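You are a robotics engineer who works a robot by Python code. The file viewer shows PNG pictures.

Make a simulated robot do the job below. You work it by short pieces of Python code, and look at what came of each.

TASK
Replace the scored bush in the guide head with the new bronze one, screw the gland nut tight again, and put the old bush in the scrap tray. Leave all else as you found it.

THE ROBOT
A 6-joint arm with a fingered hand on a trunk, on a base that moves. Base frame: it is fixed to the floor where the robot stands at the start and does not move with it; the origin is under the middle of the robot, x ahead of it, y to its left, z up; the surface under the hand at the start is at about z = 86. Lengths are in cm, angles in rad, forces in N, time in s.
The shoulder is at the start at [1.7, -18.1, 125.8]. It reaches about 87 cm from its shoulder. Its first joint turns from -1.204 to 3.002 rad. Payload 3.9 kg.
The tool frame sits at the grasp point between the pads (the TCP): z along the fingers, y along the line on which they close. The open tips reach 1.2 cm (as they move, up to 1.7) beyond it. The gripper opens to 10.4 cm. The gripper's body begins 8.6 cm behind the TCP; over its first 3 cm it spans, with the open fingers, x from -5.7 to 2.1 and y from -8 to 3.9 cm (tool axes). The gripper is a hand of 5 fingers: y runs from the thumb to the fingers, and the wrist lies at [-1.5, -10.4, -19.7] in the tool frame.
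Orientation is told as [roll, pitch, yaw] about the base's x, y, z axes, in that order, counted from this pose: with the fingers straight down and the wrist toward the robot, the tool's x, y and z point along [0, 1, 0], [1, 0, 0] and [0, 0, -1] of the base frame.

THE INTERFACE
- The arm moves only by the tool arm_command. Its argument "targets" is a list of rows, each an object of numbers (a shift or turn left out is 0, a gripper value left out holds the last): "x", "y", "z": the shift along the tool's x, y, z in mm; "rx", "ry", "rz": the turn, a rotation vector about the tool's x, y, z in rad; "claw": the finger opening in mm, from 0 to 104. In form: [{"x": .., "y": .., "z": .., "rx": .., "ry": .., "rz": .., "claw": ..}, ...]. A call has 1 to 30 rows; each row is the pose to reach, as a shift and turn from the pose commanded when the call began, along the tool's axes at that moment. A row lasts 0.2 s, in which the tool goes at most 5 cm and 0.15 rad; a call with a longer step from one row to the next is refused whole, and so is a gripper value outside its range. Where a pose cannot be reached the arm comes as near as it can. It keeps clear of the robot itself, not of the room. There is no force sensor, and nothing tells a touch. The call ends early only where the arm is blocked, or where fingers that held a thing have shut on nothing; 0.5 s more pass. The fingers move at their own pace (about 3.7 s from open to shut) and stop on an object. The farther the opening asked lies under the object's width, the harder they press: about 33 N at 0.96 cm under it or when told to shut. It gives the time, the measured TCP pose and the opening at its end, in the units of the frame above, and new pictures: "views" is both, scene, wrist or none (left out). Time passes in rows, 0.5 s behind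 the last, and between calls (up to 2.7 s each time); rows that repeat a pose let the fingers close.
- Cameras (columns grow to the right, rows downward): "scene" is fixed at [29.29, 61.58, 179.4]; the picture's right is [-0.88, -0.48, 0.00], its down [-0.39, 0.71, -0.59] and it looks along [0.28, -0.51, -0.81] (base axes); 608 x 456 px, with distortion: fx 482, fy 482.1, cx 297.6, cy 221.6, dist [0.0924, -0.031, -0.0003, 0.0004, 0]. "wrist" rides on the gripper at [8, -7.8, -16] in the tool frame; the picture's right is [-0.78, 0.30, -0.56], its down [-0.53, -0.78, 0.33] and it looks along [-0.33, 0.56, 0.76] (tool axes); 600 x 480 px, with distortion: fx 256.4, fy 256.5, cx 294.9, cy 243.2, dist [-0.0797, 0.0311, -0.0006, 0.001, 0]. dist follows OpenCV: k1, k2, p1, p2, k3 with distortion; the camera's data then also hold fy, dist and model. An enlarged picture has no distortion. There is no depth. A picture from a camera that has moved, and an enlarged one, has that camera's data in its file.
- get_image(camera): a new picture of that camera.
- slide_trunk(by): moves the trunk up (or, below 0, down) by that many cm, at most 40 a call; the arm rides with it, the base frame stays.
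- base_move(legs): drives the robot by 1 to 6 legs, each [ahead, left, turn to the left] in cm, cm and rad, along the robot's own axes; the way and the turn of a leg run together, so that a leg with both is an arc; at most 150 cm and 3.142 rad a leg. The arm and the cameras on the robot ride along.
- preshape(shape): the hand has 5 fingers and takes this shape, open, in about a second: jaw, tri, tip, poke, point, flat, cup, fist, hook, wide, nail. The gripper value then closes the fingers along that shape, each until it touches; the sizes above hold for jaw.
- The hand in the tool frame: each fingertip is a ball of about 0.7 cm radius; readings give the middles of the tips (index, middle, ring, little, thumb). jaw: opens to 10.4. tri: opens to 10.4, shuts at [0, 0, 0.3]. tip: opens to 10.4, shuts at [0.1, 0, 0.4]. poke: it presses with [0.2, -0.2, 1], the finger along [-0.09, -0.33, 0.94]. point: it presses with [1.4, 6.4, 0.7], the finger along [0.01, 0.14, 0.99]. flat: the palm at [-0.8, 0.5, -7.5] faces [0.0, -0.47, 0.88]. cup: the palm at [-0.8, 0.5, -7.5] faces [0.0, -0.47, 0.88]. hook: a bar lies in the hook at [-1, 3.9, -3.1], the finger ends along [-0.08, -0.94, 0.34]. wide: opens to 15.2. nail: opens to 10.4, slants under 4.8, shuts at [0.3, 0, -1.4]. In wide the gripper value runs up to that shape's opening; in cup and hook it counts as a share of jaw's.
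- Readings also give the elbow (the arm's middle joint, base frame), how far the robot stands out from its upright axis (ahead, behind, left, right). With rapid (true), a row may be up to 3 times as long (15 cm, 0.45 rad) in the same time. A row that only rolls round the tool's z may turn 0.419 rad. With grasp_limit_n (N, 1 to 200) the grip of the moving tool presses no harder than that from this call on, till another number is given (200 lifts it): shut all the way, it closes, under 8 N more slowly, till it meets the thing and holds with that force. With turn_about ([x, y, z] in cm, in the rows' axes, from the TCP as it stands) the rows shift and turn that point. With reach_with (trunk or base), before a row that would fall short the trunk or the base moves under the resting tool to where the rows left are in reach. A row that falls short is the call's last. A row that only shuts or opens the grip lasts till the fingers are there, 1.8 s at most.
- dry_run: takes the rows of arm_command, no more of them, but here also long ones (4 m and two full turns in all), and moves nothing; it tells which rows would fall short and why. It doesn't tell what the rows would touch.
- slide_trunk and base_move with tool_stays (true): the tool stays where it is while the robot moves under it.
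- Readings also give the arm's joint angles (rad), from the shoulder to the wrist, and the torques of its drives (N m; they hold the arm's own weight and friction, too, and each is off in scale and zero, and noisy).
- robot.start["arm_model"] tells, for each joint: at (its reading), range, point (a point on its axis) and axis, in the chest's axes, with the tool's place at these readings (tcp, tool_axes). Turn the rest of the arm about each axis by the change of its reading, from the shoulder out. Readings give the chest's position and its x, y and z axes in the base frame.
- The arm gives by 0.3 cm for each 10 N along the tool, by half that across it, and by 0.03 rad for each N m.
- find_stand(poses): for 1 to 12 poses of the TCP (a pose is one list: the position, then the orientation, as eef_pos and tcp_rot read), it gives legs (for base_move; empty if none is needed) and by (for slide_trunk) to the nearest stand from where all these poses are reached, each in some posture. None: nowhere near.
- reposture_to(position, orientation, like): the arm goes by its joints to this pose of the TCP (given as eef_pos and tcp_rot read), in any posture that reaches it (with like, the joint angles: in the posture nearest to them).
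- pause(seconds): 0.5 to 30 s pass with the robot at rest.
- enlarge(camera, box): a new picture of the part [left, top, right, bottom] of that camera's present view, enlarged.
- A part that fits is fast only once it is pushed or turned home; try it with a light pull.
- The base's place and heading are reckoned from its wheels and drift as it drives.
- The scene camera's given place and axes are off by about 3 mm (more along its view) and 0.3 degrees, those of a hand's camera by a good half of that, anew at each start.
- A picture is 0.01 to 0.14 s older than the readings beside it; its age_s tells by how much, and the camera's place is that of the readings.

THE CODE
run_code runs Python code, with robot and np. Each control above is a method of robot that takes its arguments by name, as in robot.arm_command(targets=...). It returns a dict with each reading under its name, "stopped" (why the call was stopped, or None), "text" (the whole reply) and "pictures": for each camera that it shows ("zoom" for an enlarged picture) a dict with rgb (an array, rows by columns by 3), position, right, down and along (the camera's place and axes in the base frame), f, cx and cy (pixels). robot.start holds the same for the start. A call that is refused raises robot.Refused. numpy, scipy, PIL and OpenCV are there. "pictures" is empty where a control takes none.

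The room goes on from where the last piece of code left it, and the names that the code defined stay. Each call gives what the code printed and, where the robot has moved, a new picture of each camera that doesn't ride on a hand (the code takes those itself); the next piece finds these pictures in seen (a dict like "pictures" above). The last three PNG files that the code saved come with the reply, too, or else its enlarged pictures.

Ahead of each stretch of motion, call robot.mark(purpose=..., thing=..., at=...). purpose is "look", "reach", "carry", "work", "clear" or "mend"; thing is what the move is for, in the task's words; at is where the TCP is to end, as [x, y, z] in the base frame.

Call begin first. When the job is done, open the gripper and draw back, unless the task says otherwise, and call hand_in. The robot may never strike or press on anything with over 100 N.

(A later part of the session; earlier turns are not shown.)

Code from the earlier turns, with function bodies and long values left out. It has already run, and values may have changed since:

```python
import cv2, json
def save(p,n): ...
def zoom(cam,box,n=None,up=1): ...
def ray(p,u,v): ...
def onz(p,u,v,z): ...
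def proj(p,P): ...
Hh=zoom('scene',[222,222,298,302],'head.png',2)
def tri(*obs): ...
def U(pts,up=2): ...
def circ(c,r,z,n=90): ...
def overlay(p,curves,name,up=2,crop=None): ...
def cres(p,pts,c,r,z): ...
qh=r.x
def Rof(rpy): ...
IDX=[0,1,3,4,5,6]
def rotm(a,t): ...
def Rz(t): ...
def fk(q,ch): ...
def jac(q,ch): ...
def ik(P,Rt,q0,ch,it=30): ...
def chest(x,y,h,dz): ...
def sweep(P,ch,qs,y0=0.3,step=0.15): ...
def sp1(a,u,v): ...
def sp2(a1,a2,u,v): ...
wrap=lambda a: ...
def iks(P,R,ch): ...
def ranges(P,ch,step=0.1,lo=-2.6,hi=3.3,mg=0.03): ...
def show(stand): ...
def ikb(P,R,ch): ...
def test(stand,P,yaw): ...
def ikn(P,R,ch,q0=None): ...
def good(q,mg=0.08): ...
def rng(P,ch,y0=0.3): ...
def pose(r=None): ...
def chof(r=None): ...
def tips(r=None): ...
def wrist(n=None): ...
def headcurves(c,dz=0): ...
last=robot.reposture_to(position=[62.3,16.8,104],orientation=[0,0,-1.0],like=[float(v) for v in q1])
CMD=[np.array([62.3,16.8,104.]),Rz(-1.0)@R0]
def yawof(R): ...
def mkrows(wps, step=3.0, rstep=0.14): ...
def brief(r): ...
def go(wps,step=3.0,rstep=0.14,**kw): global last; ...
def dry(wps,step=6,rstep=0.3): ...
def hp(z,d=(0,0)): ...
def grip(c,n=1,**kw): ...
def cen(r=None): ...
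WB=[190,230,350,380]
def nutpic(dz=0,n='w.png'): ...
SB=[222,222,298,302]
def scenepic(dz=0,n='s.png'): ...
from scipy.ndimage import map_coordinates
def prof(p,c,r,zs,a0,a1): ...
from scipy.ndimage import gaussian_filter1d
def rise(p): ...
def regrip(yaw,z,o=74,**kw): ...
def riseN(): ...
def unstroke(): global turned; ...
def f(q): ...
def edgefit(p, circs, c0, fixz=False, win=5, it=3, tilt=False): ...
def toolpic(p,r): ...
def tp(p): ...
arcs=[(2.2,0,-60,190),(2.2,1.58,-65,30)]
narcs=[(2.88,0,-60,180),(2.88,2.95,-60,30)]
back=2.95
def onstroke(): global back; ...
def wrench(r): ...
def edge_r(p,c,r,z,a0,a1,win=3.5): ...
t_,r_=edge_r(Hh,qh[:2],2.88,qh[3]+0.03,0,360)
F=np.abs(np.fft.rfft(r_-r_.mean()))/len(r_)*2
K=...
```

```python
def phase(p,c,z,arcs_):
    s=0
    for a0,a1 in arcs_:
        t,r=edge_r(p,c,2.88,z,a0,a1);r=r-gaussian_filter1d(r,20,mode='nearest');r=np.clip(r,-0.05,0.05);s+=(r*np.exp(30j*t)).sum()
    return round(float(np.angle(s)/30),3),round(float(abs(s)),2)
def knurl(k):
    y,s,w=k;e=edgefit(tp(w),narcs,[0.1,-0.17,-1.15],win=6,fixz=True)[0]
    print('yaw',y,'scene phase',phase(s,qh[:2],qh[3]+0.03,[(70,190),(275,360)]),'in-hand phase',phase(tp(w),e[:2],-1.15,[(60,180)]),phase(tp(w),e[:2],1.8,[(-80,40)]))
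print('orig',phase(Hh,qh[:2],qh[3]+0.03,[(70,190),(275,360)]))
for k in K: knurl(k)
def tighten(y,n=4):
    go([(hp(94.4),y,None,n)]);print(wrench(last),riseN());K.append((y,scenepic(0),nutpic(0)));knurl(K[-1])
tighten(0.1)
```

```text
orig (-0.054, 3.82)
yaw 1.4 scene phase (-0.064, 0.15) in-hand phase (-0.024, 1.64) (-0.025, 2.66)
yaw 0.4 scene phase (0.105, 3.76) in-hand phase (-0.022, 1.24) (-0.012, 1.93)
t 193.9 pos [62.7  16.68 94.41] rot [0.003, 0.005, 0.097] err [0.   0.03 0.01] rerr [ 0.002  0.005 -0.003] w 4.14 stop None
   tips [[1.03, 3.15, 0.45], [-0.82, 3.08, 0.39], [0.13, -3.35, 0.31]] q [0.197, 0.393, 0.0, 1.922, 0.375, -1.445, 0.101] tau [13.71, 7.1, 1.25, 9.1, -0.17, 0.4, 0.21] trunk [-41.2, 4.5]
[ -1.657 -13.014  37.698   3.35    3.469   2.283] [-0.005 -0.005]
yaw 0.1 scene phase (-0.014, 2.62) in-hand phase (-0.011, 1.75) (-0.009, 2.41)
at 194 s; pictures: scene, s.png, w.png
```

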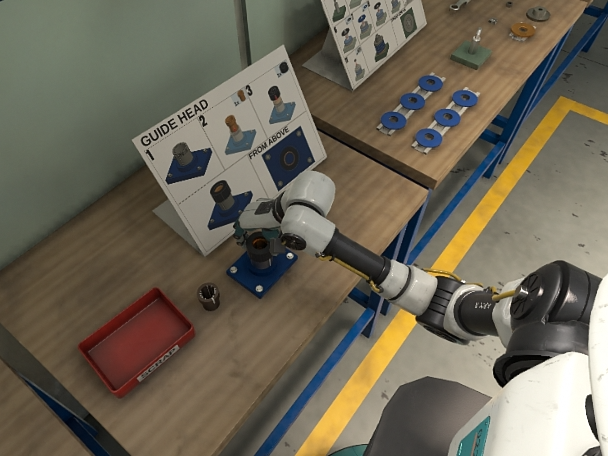

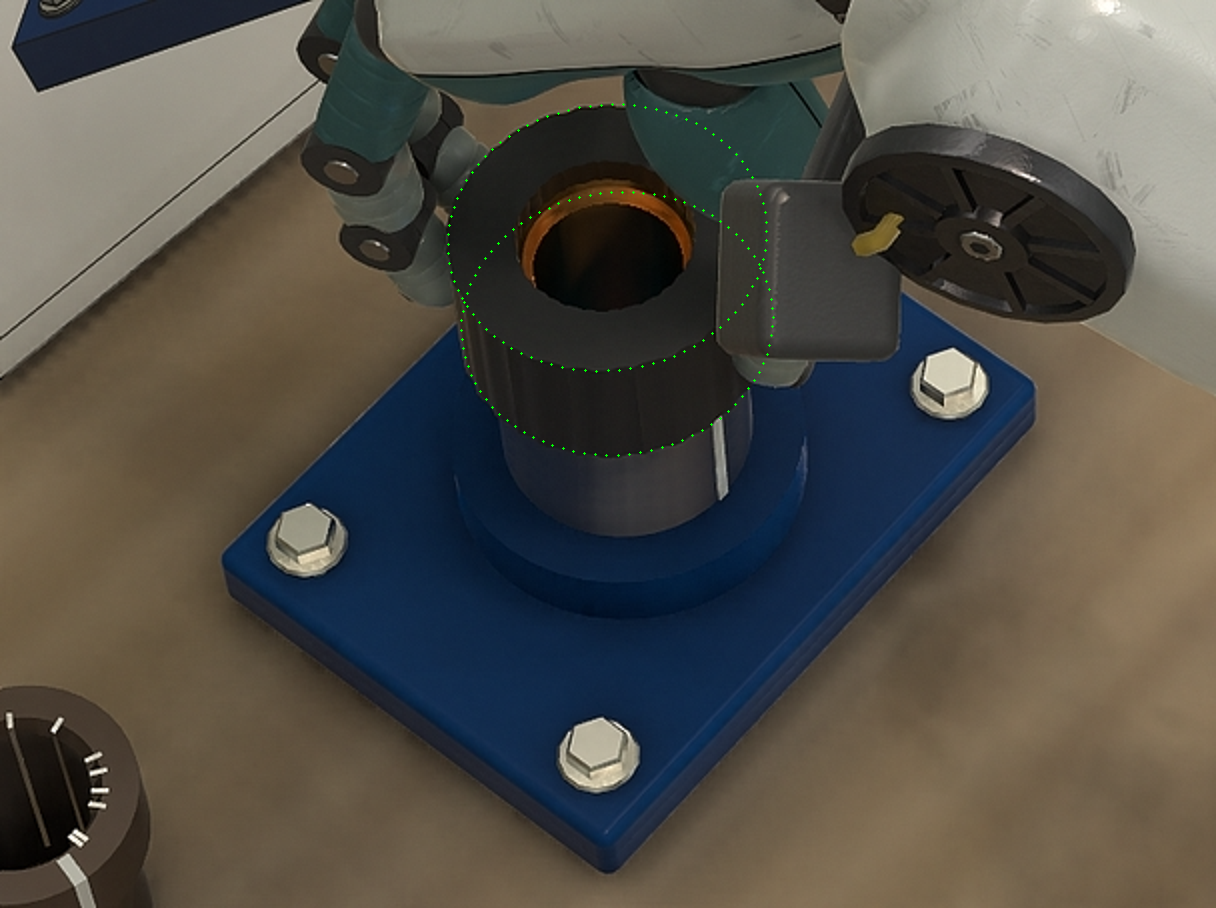

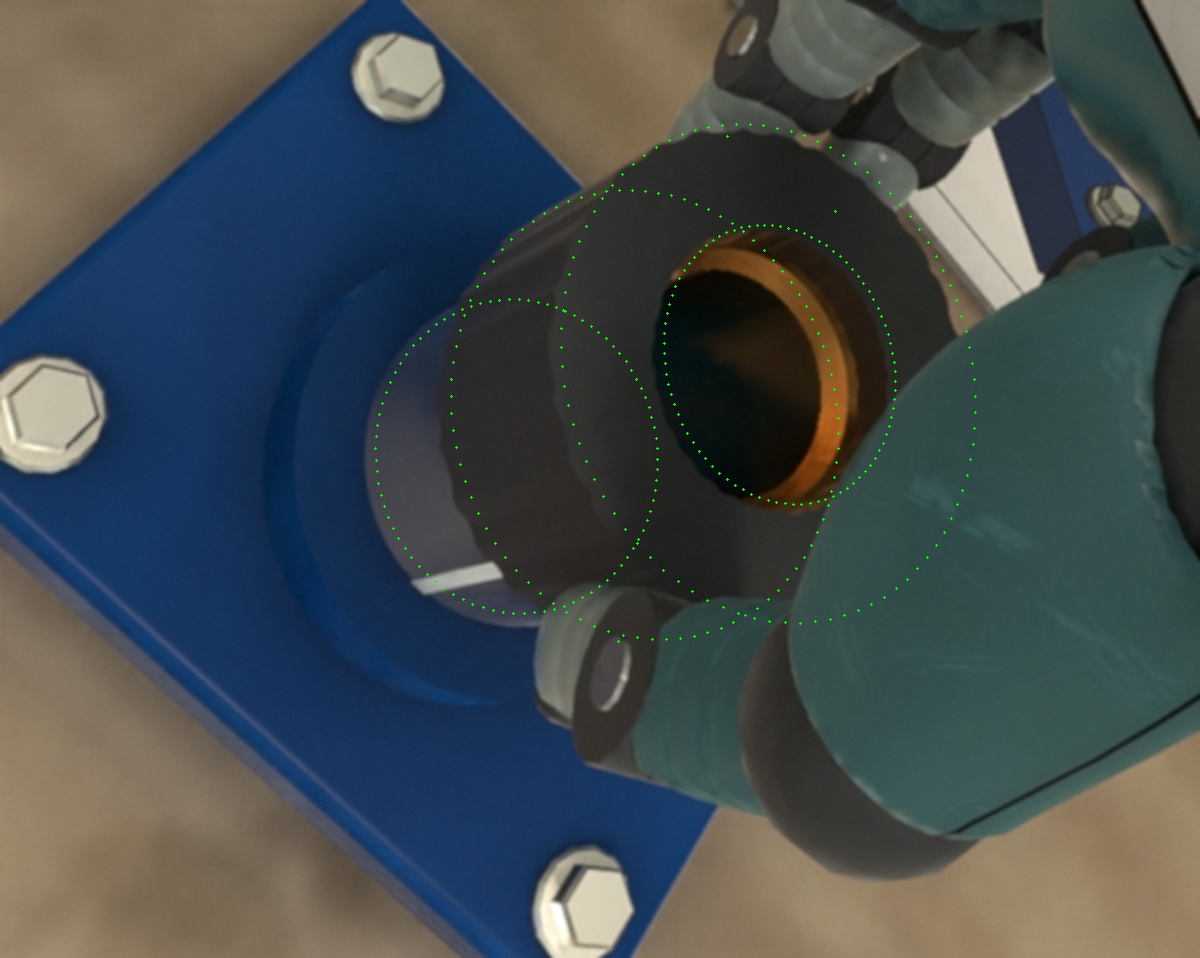

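```python
tighten(-0.2)
```

```text
t 195.2 pos [62.69 16.71 94.4 ] rot [0.002, -0.003, -0.197] err [-0.01  0.06  0.  ] rerr [ 0.001 -0.003  0.003] w 4.15 stop None
   tips [[1.03, 3.15, 0.45], [-0.87, 3.26, 0.4], [-0.09, -3.36, 0.25]] q [0.209, 0.265, 0.0, 1.913, 0.089, -1.485, 0.309] tau [13.78, 7.85, 1.11, 7.78, -0.67, -0.16, 0.08] trunk [-41.2, 4.5]
[  4.491 -17.601  36.538   4.461   5.058   2.295] [ 1.34  -0.015]
yaw -0.2 scene phase (-0.074, 1.49) in-hand phase (-0.037, 2.38) (-0.037, 2.46)
at 195 s; pictures: scene, s.png, w.png
```

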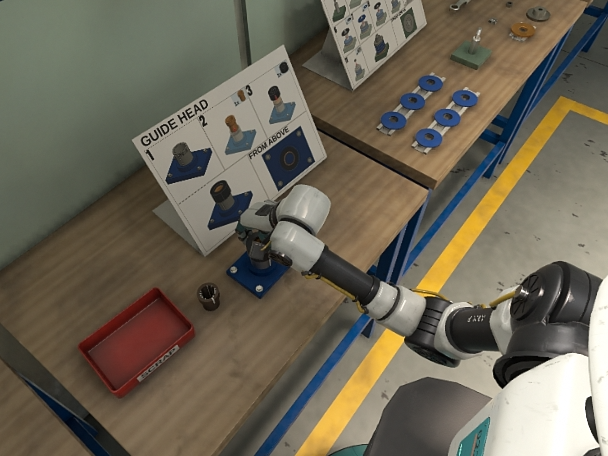

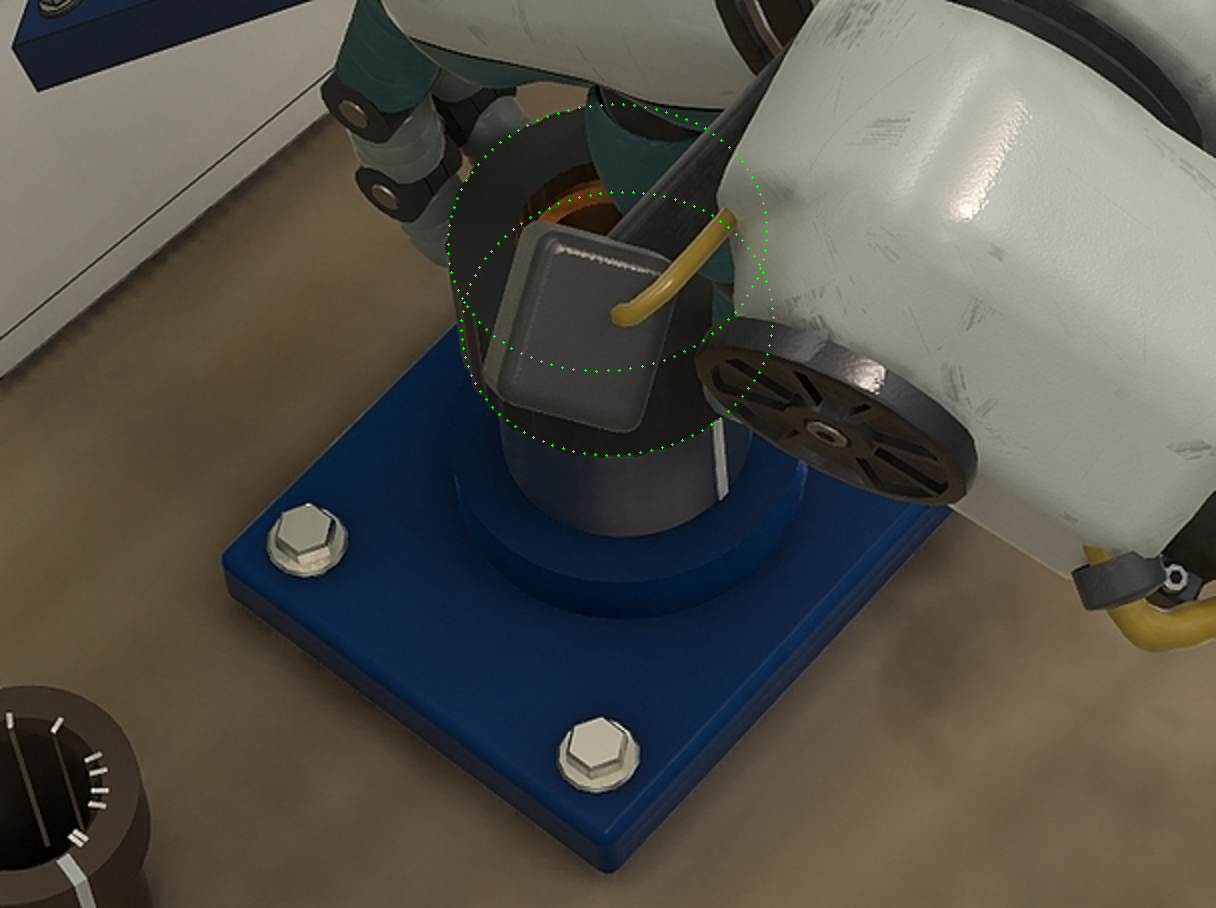

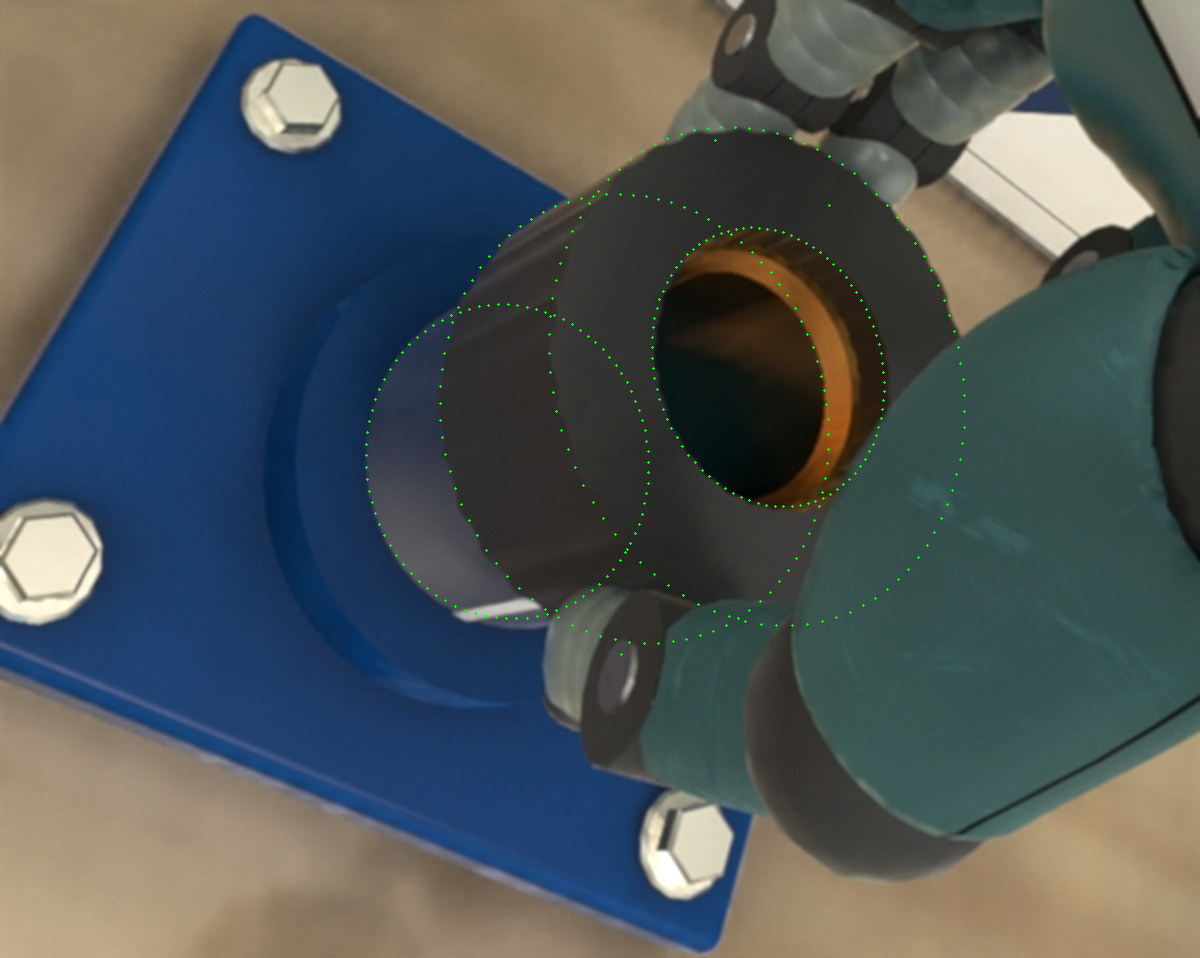

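```python
tighten(-0.35,3)
```

```text
t 196.2 pos [62.71 16.69 94.39] rot [0.002, -0.002, -0.342] err [ 0.01  0.04 -0.01] rerr [ 0.001 -0.003  0.008] w 4.17 stop None
   tips [[0.94, 3.25, 0.41], [-0.87, 3.26, 0.4], [-0.09, -3.36, 0.25]] q [0.227, 0.202, 0.0, 1.888, -0.054, -1.511, 0.407] tau [13.78, 6.08, 1.49, 7.69, -0.94, -0.14, 0.11] trunk [-41.2, 4.5]
[  6.721 -11.356  34.792   3.446   5.113   1.17 ] [-0.02 -0.01]
yaw -0.35 scene phase (0.009, 2.03) in-hand phase (-0.051, 1.71) (-0.052, 1.94)
at 196 s; pictures: scene, s.png, w.png
```

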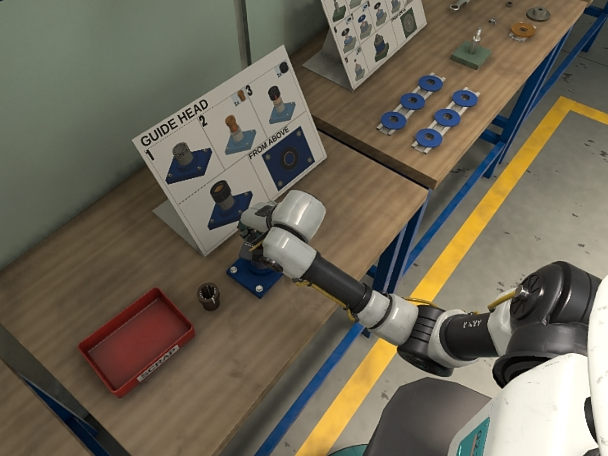

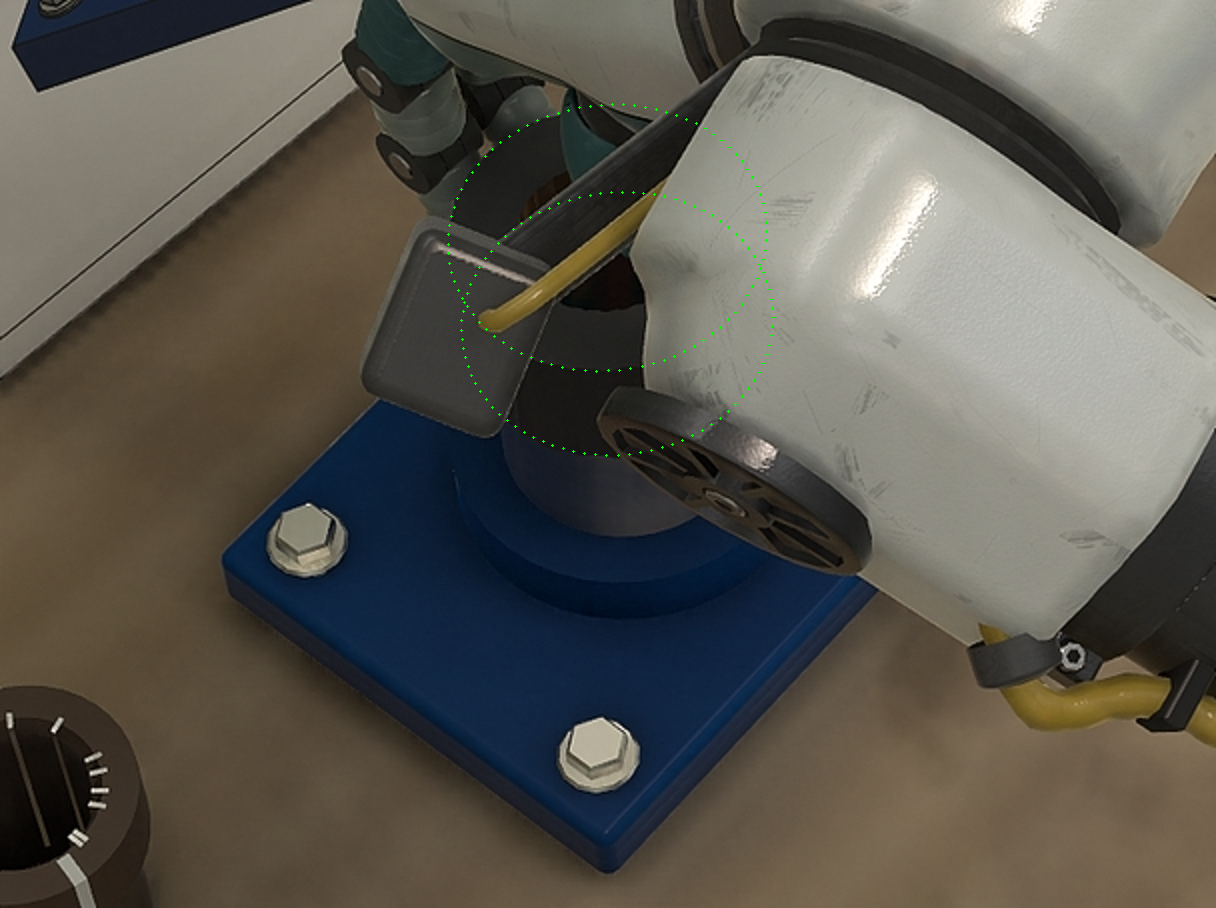

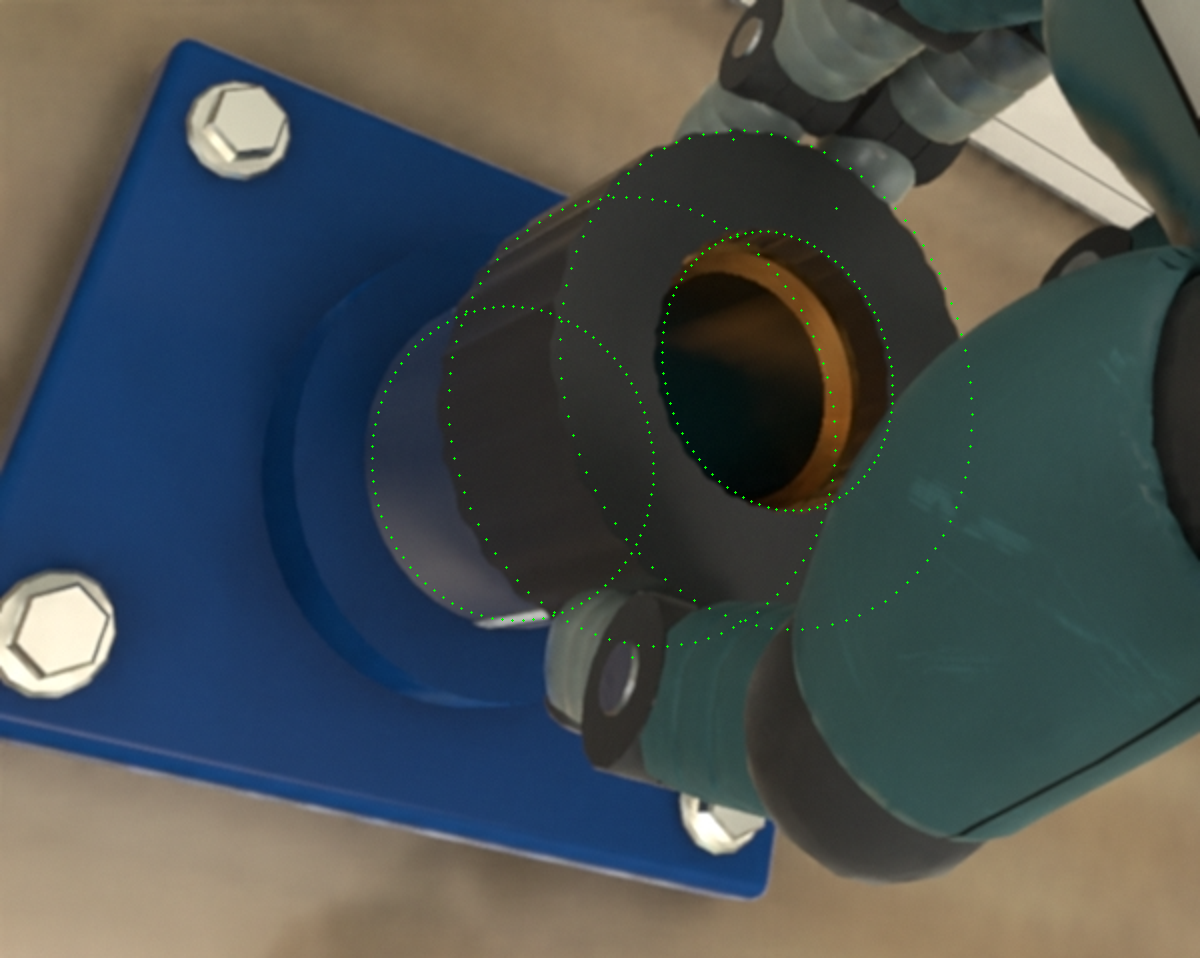

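```python
def inhand(w):
    e=edgefit(tp(w),narcs,[0.1,-0.17,-1.15],win=6,fixz=True)[0]
    a=phase(tp(w),e[:2],-1.15,[(60,180)]);b=phase(tp(w),e[:2],1.8,[(-80,40)])
    return np.angle(a[1]*np.exp(30j*a[0])+b[1]*np.exp(30j*b[0]))/30
y=-0.35
for i in range(4):
    y=round(y-0.15,2);tighten(y,2)
    lag=(inhand(K[-2][2])-inhand(K[-1][2])+0.025)%(2*np.pi/30)-0.025;print('>> lag',round(lag,3))
    if lag>0.09 or abs(last['tcp_rot'][2]-y)>0.04: break
```

```text
t 197.1 pos [62.7  16.74 94.48] rot [0.005, -0.003, -0.486] err [0.   0.09 0.08] rerr [ 0.003 -0.005  0.014] w 4.09 stop None
   tips [[0.92, 3.05, 0.35], [-0.83, 3.22, 0.42], [-0.35, -3.26, 0.3]] q [0.246, 0.148, 0.0, 1.859, -0.178, -1.534, 0.511] tau [13.59, 6.35, 1.45, 7.78, -1.31, -0.42, 0.14] trunk [-41.2, 4.5]
[  5.542 -12.442  34.99    3.841   4.972   0.844] [-0.175  0.33 ]
yaw -0.5 scene phase (-0.104, 1.91) in-hand phase (-0.098, 2.25) (0.104, 2.05)
>> lag 0.05
t 197.9 pos [62.74 16.76 94.49] rot [0.004, 0.001, -0.628] err [0.04 0.11 0.09] rerr [ 0.004 -0.002  0.022] w 4.03 stop None
   tips [[0.98, 3.13, 0.46], [-0.83, 3.22, 0.42], [-0.37, -3.17, 0.3]] q [0.272, 0.101, 0.0, 1.819, -0.293, -1.564, 0.609] tau [14.65, 5.4, 1.51, 9.37, -1.4, -0.45, 0.47] trunk [-41.2, 4.5]
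[ 2.383 -9.85  38.069  4.259  4.312  0.372] [-0.15   1.595]
yaw -0.65 scene phase (0.046, 0.2) in-hand phase (0.091, 2.48) (0.058, 1.79)
>> lag 0.03
t 198.8 pos [62.75 16.74 94.47] rot [0.001, -0.002, -0.77] err [0.05 0.09 0.07] rerr [-0.001 -0.002  0.03 ] w 3.97 stop None
   tips [[0.98, 3.13, 0.46], [-0.67, 3.21, 0.42], [-0.49, -3.26, 0.26]] q [0.298, 0.061, 0.0, 1.772, -0.401, -1.595, 0.721] tau [13.41, 6.45, 1.63, 7.9, -1.47, -0.55, 0.9] trunk [-41.2, 4.5]
[  4.602 -14.564  32.875   5.07    3.82   -0.141] [-0.38  1.53]
yaw -0.8 scene phase (-0.08, 0.89) in-hand phase (0.032, 1.29) (0.011, 2.45)
>> lag 0.059
t 199.8 pos [62.92 16.8  94.53] rot [0.005, 0.002, -0.921] err [0.22 0.15 0.13] rerr [ 0.005 -0.003  0.029] w 4.05 stop None
   tips [[0.96, 2.98, 0.45], [-0.77, 3.39, 0.43], [0.2, -3.26, 0.27]] q [0.328, 0.03, 0.0, 1.721, -0.494, -1.634, 0.841] tau [15.04, 5.59, 1.44, 8.37, -1.85, -2.0, 0.75] trunk [-41.2, 4.5]
[  5.215 -10.693  38.917   5.238   5.359  -1.237] [ 1.22 -0.24]
yaw -0.95 scene phase (0.024, 0.23) in-hand phase (0.101, 1.24) (-0.07, 1.98)
>> lag 0.102
at 200 s; pictures: scene, s.png, w.png
```

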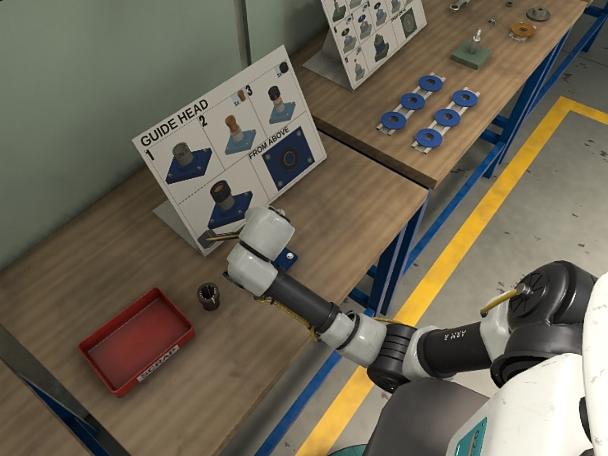

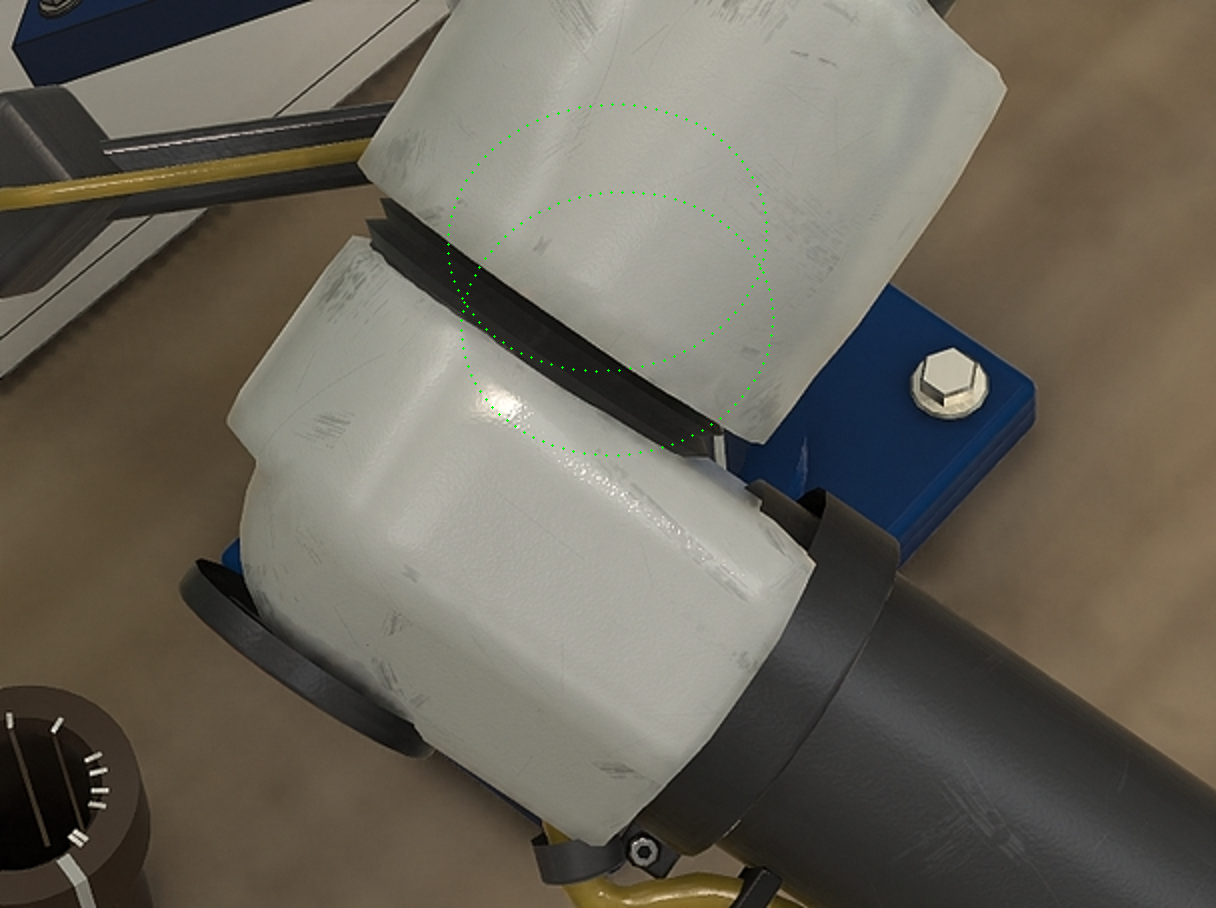

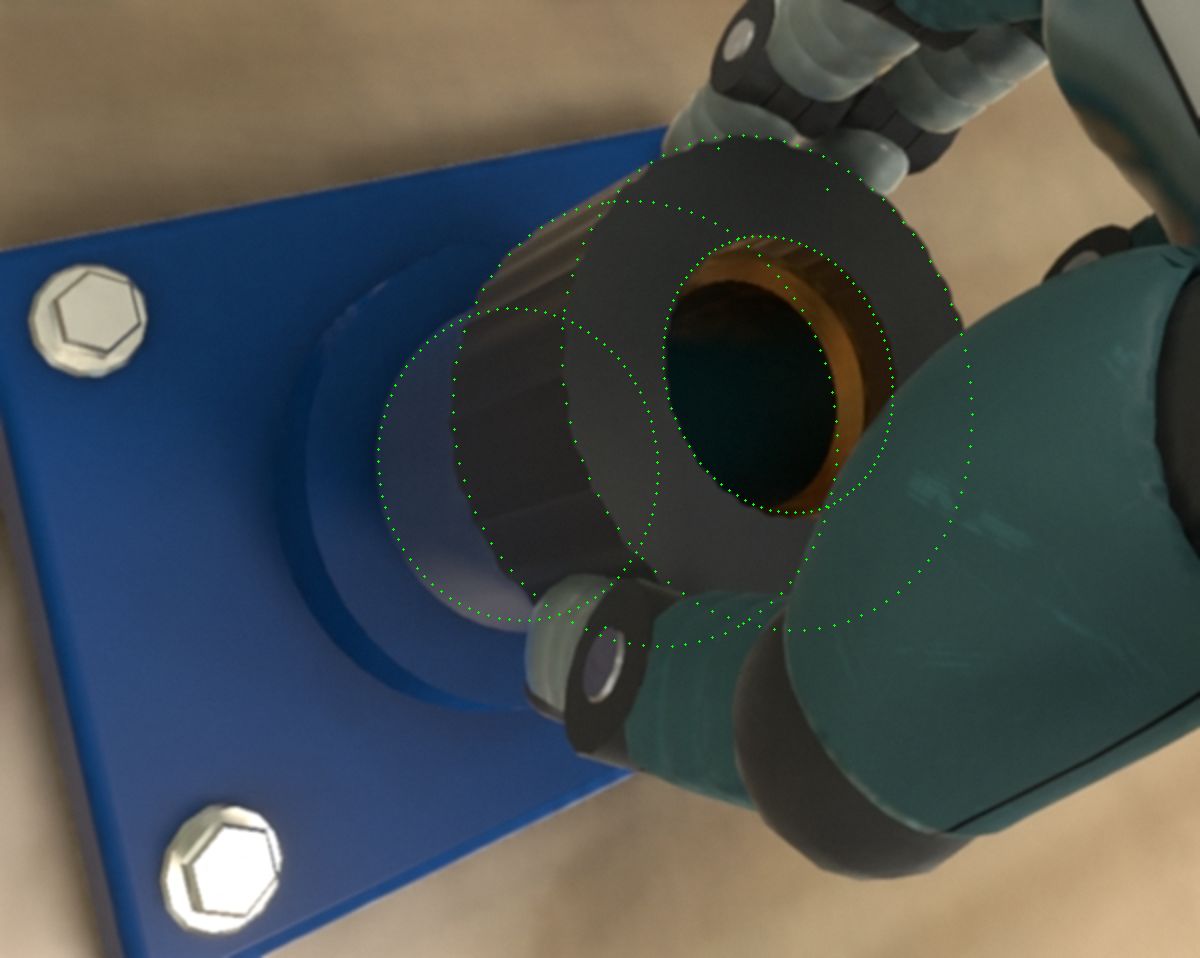

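```python
tighten(-1.1,2)
lag=(inhand(K[-2][2])-inhand(K[-1][2])+0.025)%(2*np.pi/30)-0.025;print('>> lag',round(lag,3))
```

```text
t 200.6 pos [63.28 17.05 94.44] rot [0.003, 0.002, -1.065] err [0.58 0.4  0.04] rerr [ 0.003 -0.002  0.035] w 3.92 stop None
   tips [[0.77, 2.93, 0.51], [-0.77, 3.22, 0.36], [0.86, -3.0, 0.25]] q [0.368, 0.002, 0.0, 1.656, -0.574, -1.677, 0.965] tau [11.06, 7.24, 1.41, 9.14, -2.6, -4.21, 0.34] trunk [-41.2, 4.5]
[-11.912 -15.017  39.878   6.329   3.627  -0.695] [-0.425 -0.015]
yaw -1.1 scene phase (-0.026, 2.89) in-hand phase (0.006, 1.04) (0.048, 1.1)
>> lag 0.097
at 201 s; pictures: scene, s.png, w.png
```

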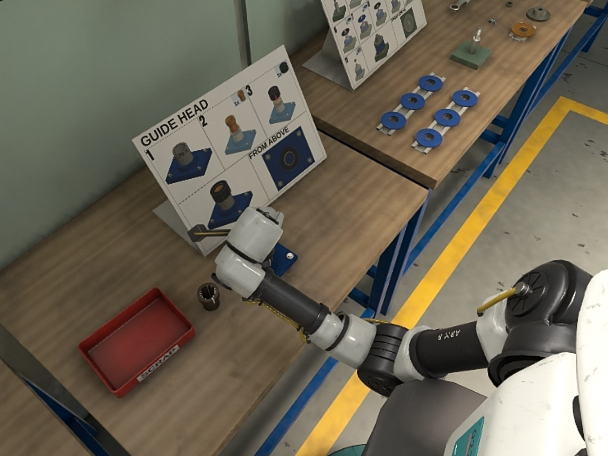

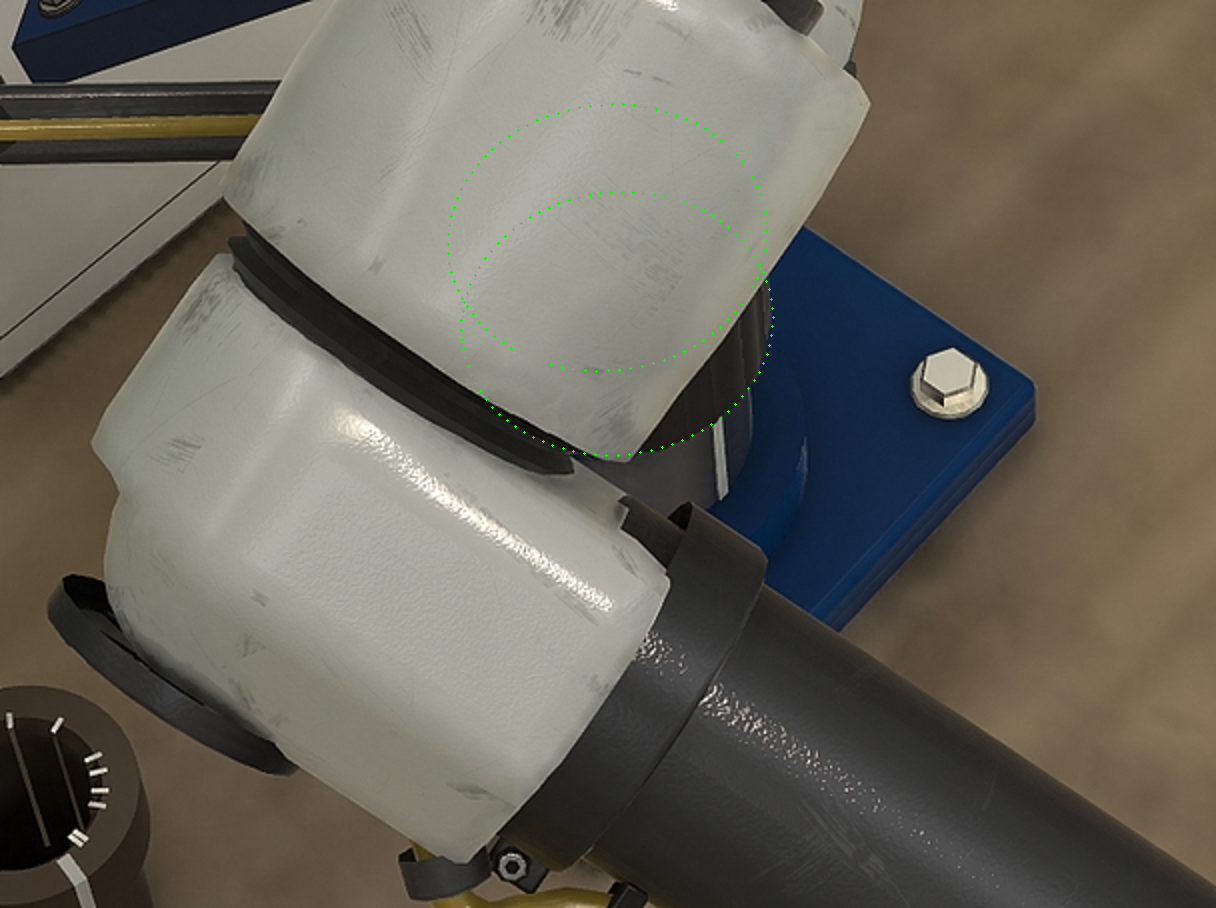

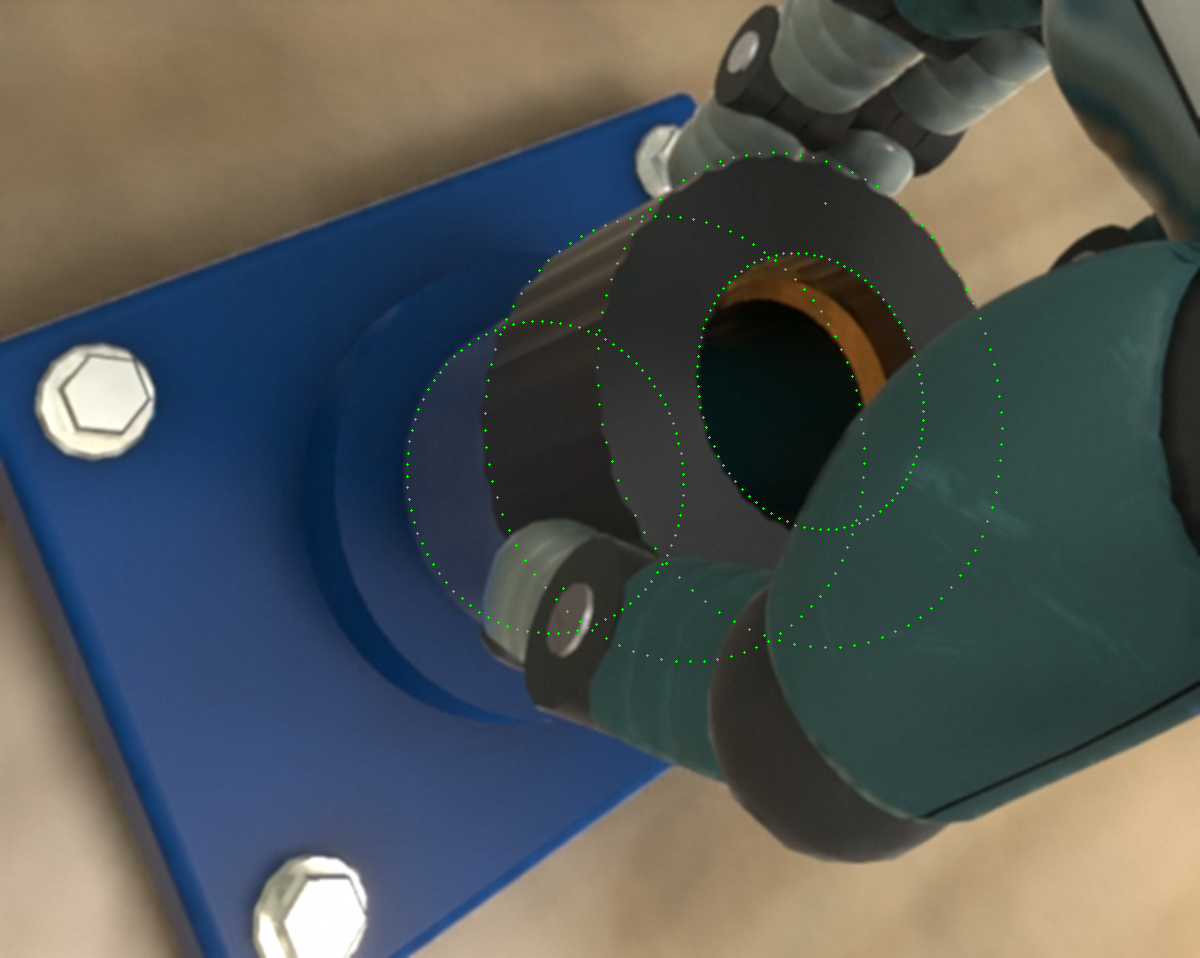

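```python
robot.mark(purpose='clear',thing='gland nut',at=list(hp(98)))
grip(78,1)
OP=np.array([67.47,29.5,90.75])
path=[(hp(98),-0.95,None,2),([64.3,21,98.8],-0.45,64,4),([67,28.3,96.5],0.1,None,4),(OP+[0,0,3],0.35,None,2),(OP,0.35,None,3)]
t=robot.dry_run(targets=mkrows(path)[0])['text'];print(t)
if t.startswith('every row') and np.linalg.norm(pose()[0]-CMD[0])<0.3 and last['gripper_width']>7.2:
    robot.mark(purpose='reach',thing='old bush',at=list(OP))
    go(path)
    wz=zoom('wrist',WB,'w.png',2);print(edgefit(tp(wz),arcs,[0.05,-0.18,-0.3],win=8))
    st_=zoom('scene',[65,275,225,405],'s.png',2)
```

```text
t 202.2 pos [62.64 16.71 94.37] rot [-0.003, 0.003, -1.1] err [-0.06  0.06 -0.03] rerr [0.001 0.004 0.   ] w 7.9 stop None
   tips [[0.89, 4.6, 0.43], [-0.88, 4.7, 0.37], [0.0, -4.69, 0.27]] q [0.374, 0.0, 0.0, 1.642, -0.59, -1.696, 0.99] tau [18.14, 2.16, 1.68, 9.72, -0.9, 0.64, -0.03] trunk [-41.2, 4.5]
every row is in reach
fingertips at the last pose, as now bent (base frame): [[71.5, 31.9, 90.4], [72.2, 30.3, 90.4], [67.8, 27.0, 96.5], [68.0, 25.9, 97.0], [63.1, 27.9, 90.5]]
t 205.6 pos [67.43 29.49 90.74] rot [0.003, 0.002, 0.348] err [-0.04 -0.01 -0.01] rerr [ 0.002  0.003 -0.002] w 6.27 stop None
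   tips [[0.86, 3.89, 0.35], [-0.94, 3.94, 0.41], [-0.1, -4.0, 0.35]] q [0.361, -0.003, 0.0, 1.67, 0.169, -1.403, -0.262] tau [18.99, 0.72, 0.9, 11.26, -0.4, 1.11, 0.05] trunk [-41.2, 4.5]
(array([ 0.088, -0.09 , -0.407,  0.   ,  0.   ]), np.float64(0.11370314252359794))
at 206 s; pictures: scene, w.png, s.png
```

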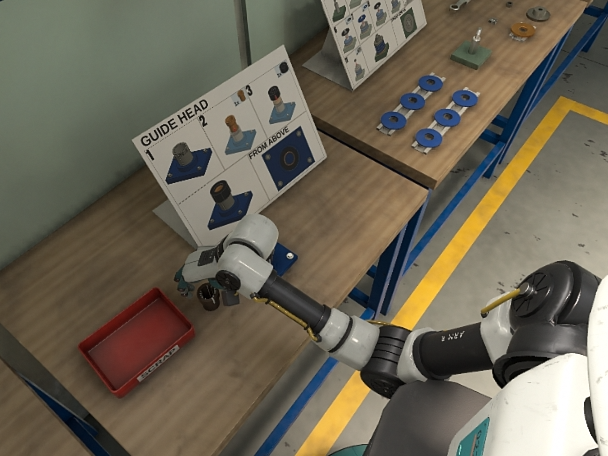

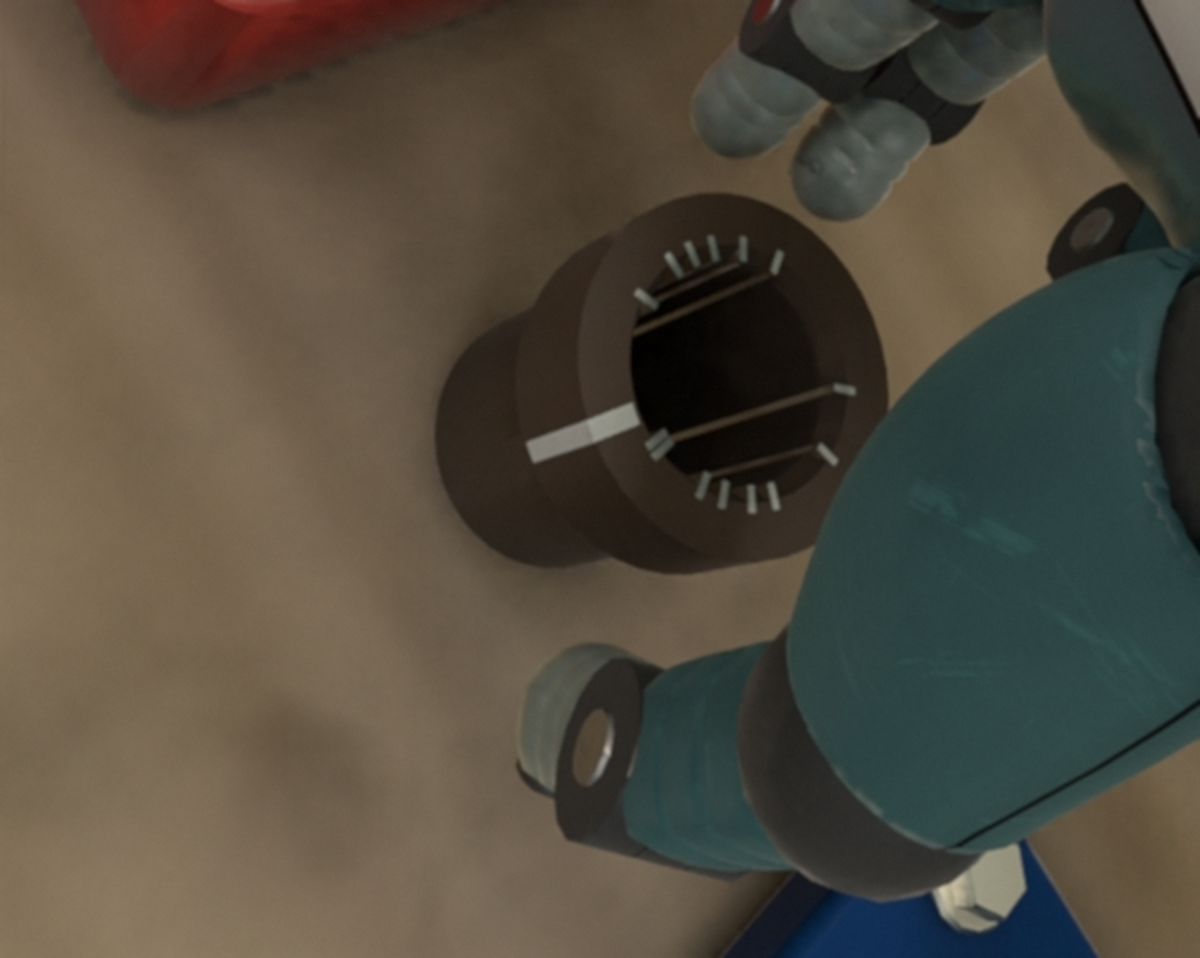

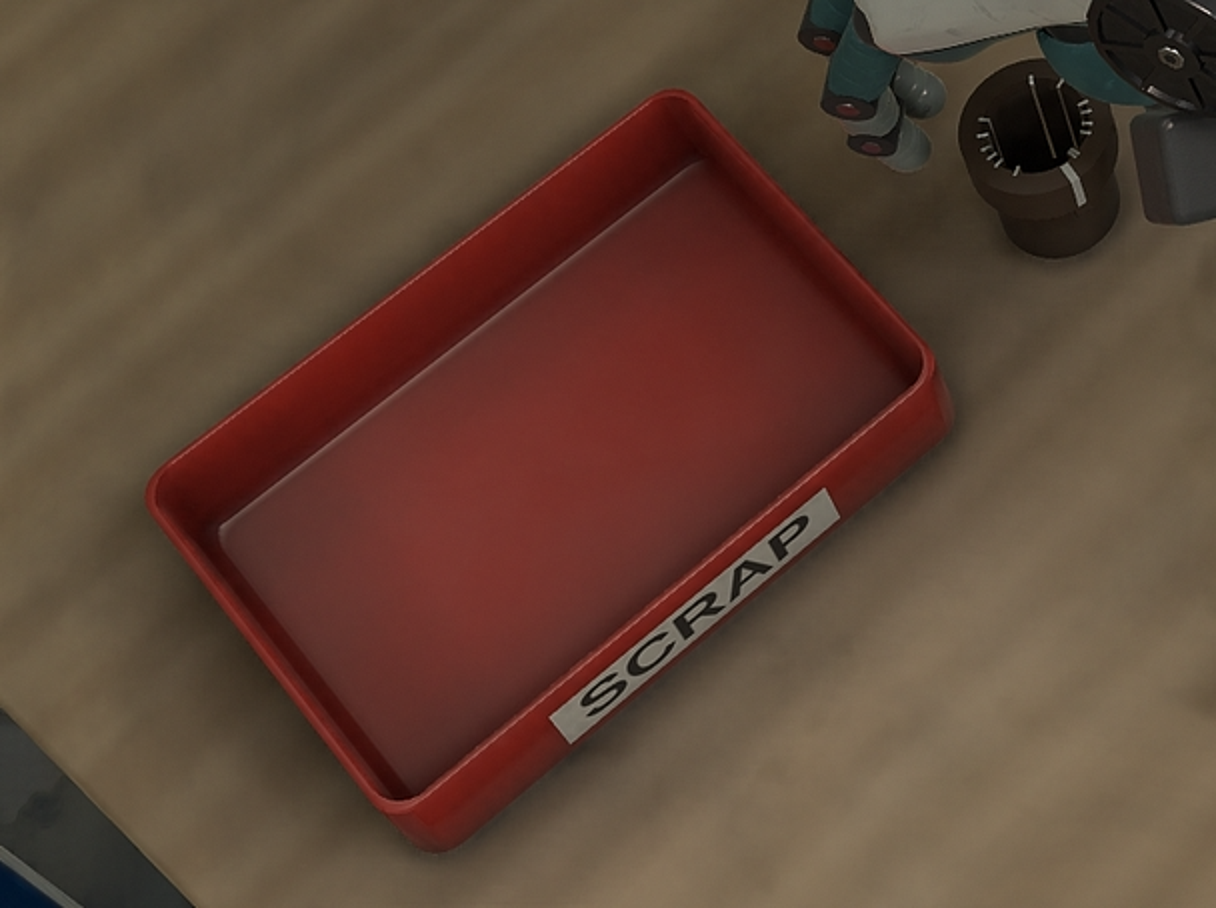

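```python
from scipy.optimize import minimize_scalar
def hgt(p,top,bot,z0):
    b=onz(p,*U(bot),z0);r=minimize_scalar(lambda z:np.linalg.norm(onz(p,*U(top),z)[:2]-b[:2]),bounds=(80,95),method='bounded');return r.x,r.fun,b
print(hgt(st_,(936,362),(956,420),86),hgt(st_,(398,814),(437,852),86))
zt=hgt(st_,(398,814),(437,852),86)[0]
print('floor',hgt(st_,(219,533),(158,496),zt),hgt(st_,(700,162),(668,98),zt))
C=np.array([onz(st_,*U(q),zt) for q in [(140,492),(680,80),(942,362),(398,822)]]);print(C,C.mean(0))
```

```text
(np.float64(89.95878831218756), np.float64(0.1168659665316211), array([66.165, 36.997, 86.   ])) (np.float64(89.41089684807667), np.float64(0.020689927112280404), array([71.22 , 53.706, 86.   ]))
floor (np.float64(85.72014811115825), np.float64(0.4808808909596723), array([82.802, 50.21 , 89.411])) (np.float64(85.2825746581079), np.float64(0.0028608778942878677), array([78.213, 33.717, 89.411]))
[[83.318 50.361 89.411]
 [78.278 33.068 89.411]
 [66.177 36.668 89.411]
 [71.086 53.885 89.411]] [74.715 43.495 89.411]
at 206 s; pictures: none, as the robot has not moved
```

```python
TPp=np.array([73.7,41.5,91.0])
path=[(OP+[0,0,3.5],0.42,None,2),([68.5,32,96.3],0.55,None,2),([72.8,39.8,96.3],0.8,None,3),(TPp+[0,0,3.5],0.85,None,2),(TPp+[0,0,0.8],0.85,None,2),(TPp,0.85,None,3)]
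t=robot.dry_run(targets=mkrows(path)[0])['text'];print(t)
if t.startswith('every row'):
    grip(0,1);cen()
    robot.mark(purpose='carry',thing='old bush',at=list(TPp))
    go(path)
    wz=zoom('wrist',WB,'w.png',2);print(edgefit(tp(wz),arcs,[0.05,-0.18,-0.3],win=8))
    s_=zoom('scene',[65,275,225,405],'s.png',2)
```

```text
every row is in reach
fingertips at the last pose, as now bent (base frame): [[75.6, 45.0, 90.6], [77.0, 43.9, 90.6], [75.1, 39.3, 96.5], [75.9, 38.5, 97.2], [71.1, 38.5, 90.7]]
t 207.5 pos [67.39 29.52 90.7 ] rot [0.003, 0.0, 0.348] err [-0.08  0.02 -0.05] rerr [ 0.003  0.001 -0.002] w 3.37 stop None
   tips [[0.91, 2.47, 0.4], [-0.96, 2.48, 0.32], [-0.05, -2.45, 0.3]] q [0.36, -0.005, 0.0, 1.672, 0.168, -1.4, -0.262] tau [19.06, 1.76, 0.86, 10.8, -0.39, 1.09, 0.05] trunk [-41.2, 4.5]
   grip centre tool [-0.038  0.101] r 2.551 world [67.498 29.52  90.36 ]
t 210.7 pos [73.81 41.62 91.03] rot [0.001, -0.004, 0.851] err [0.11 0.12 0.03] rerr [ 0.004 -0.002  0.001] w 3.26 stop None
   tips [[0.91, 2.4, 0.45], [-0.98, 2.56, 0.34], [-0.05, -2.45, 0.3]] q [0.677, -0.15, 0.0, 1.199, 0.302, -1.379, -0.71] tau [25.65, -1.67, 1.1, 10.51, -0.09, 0.75, 0.05] trunk [-41.2, 4.5]
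(array([ 0.032, -0.158, -0.473,  0.   ,  0.   ]), np.float64(0.2767222720193671))
at 211 s; pictures: scene, w.png, s.png
```

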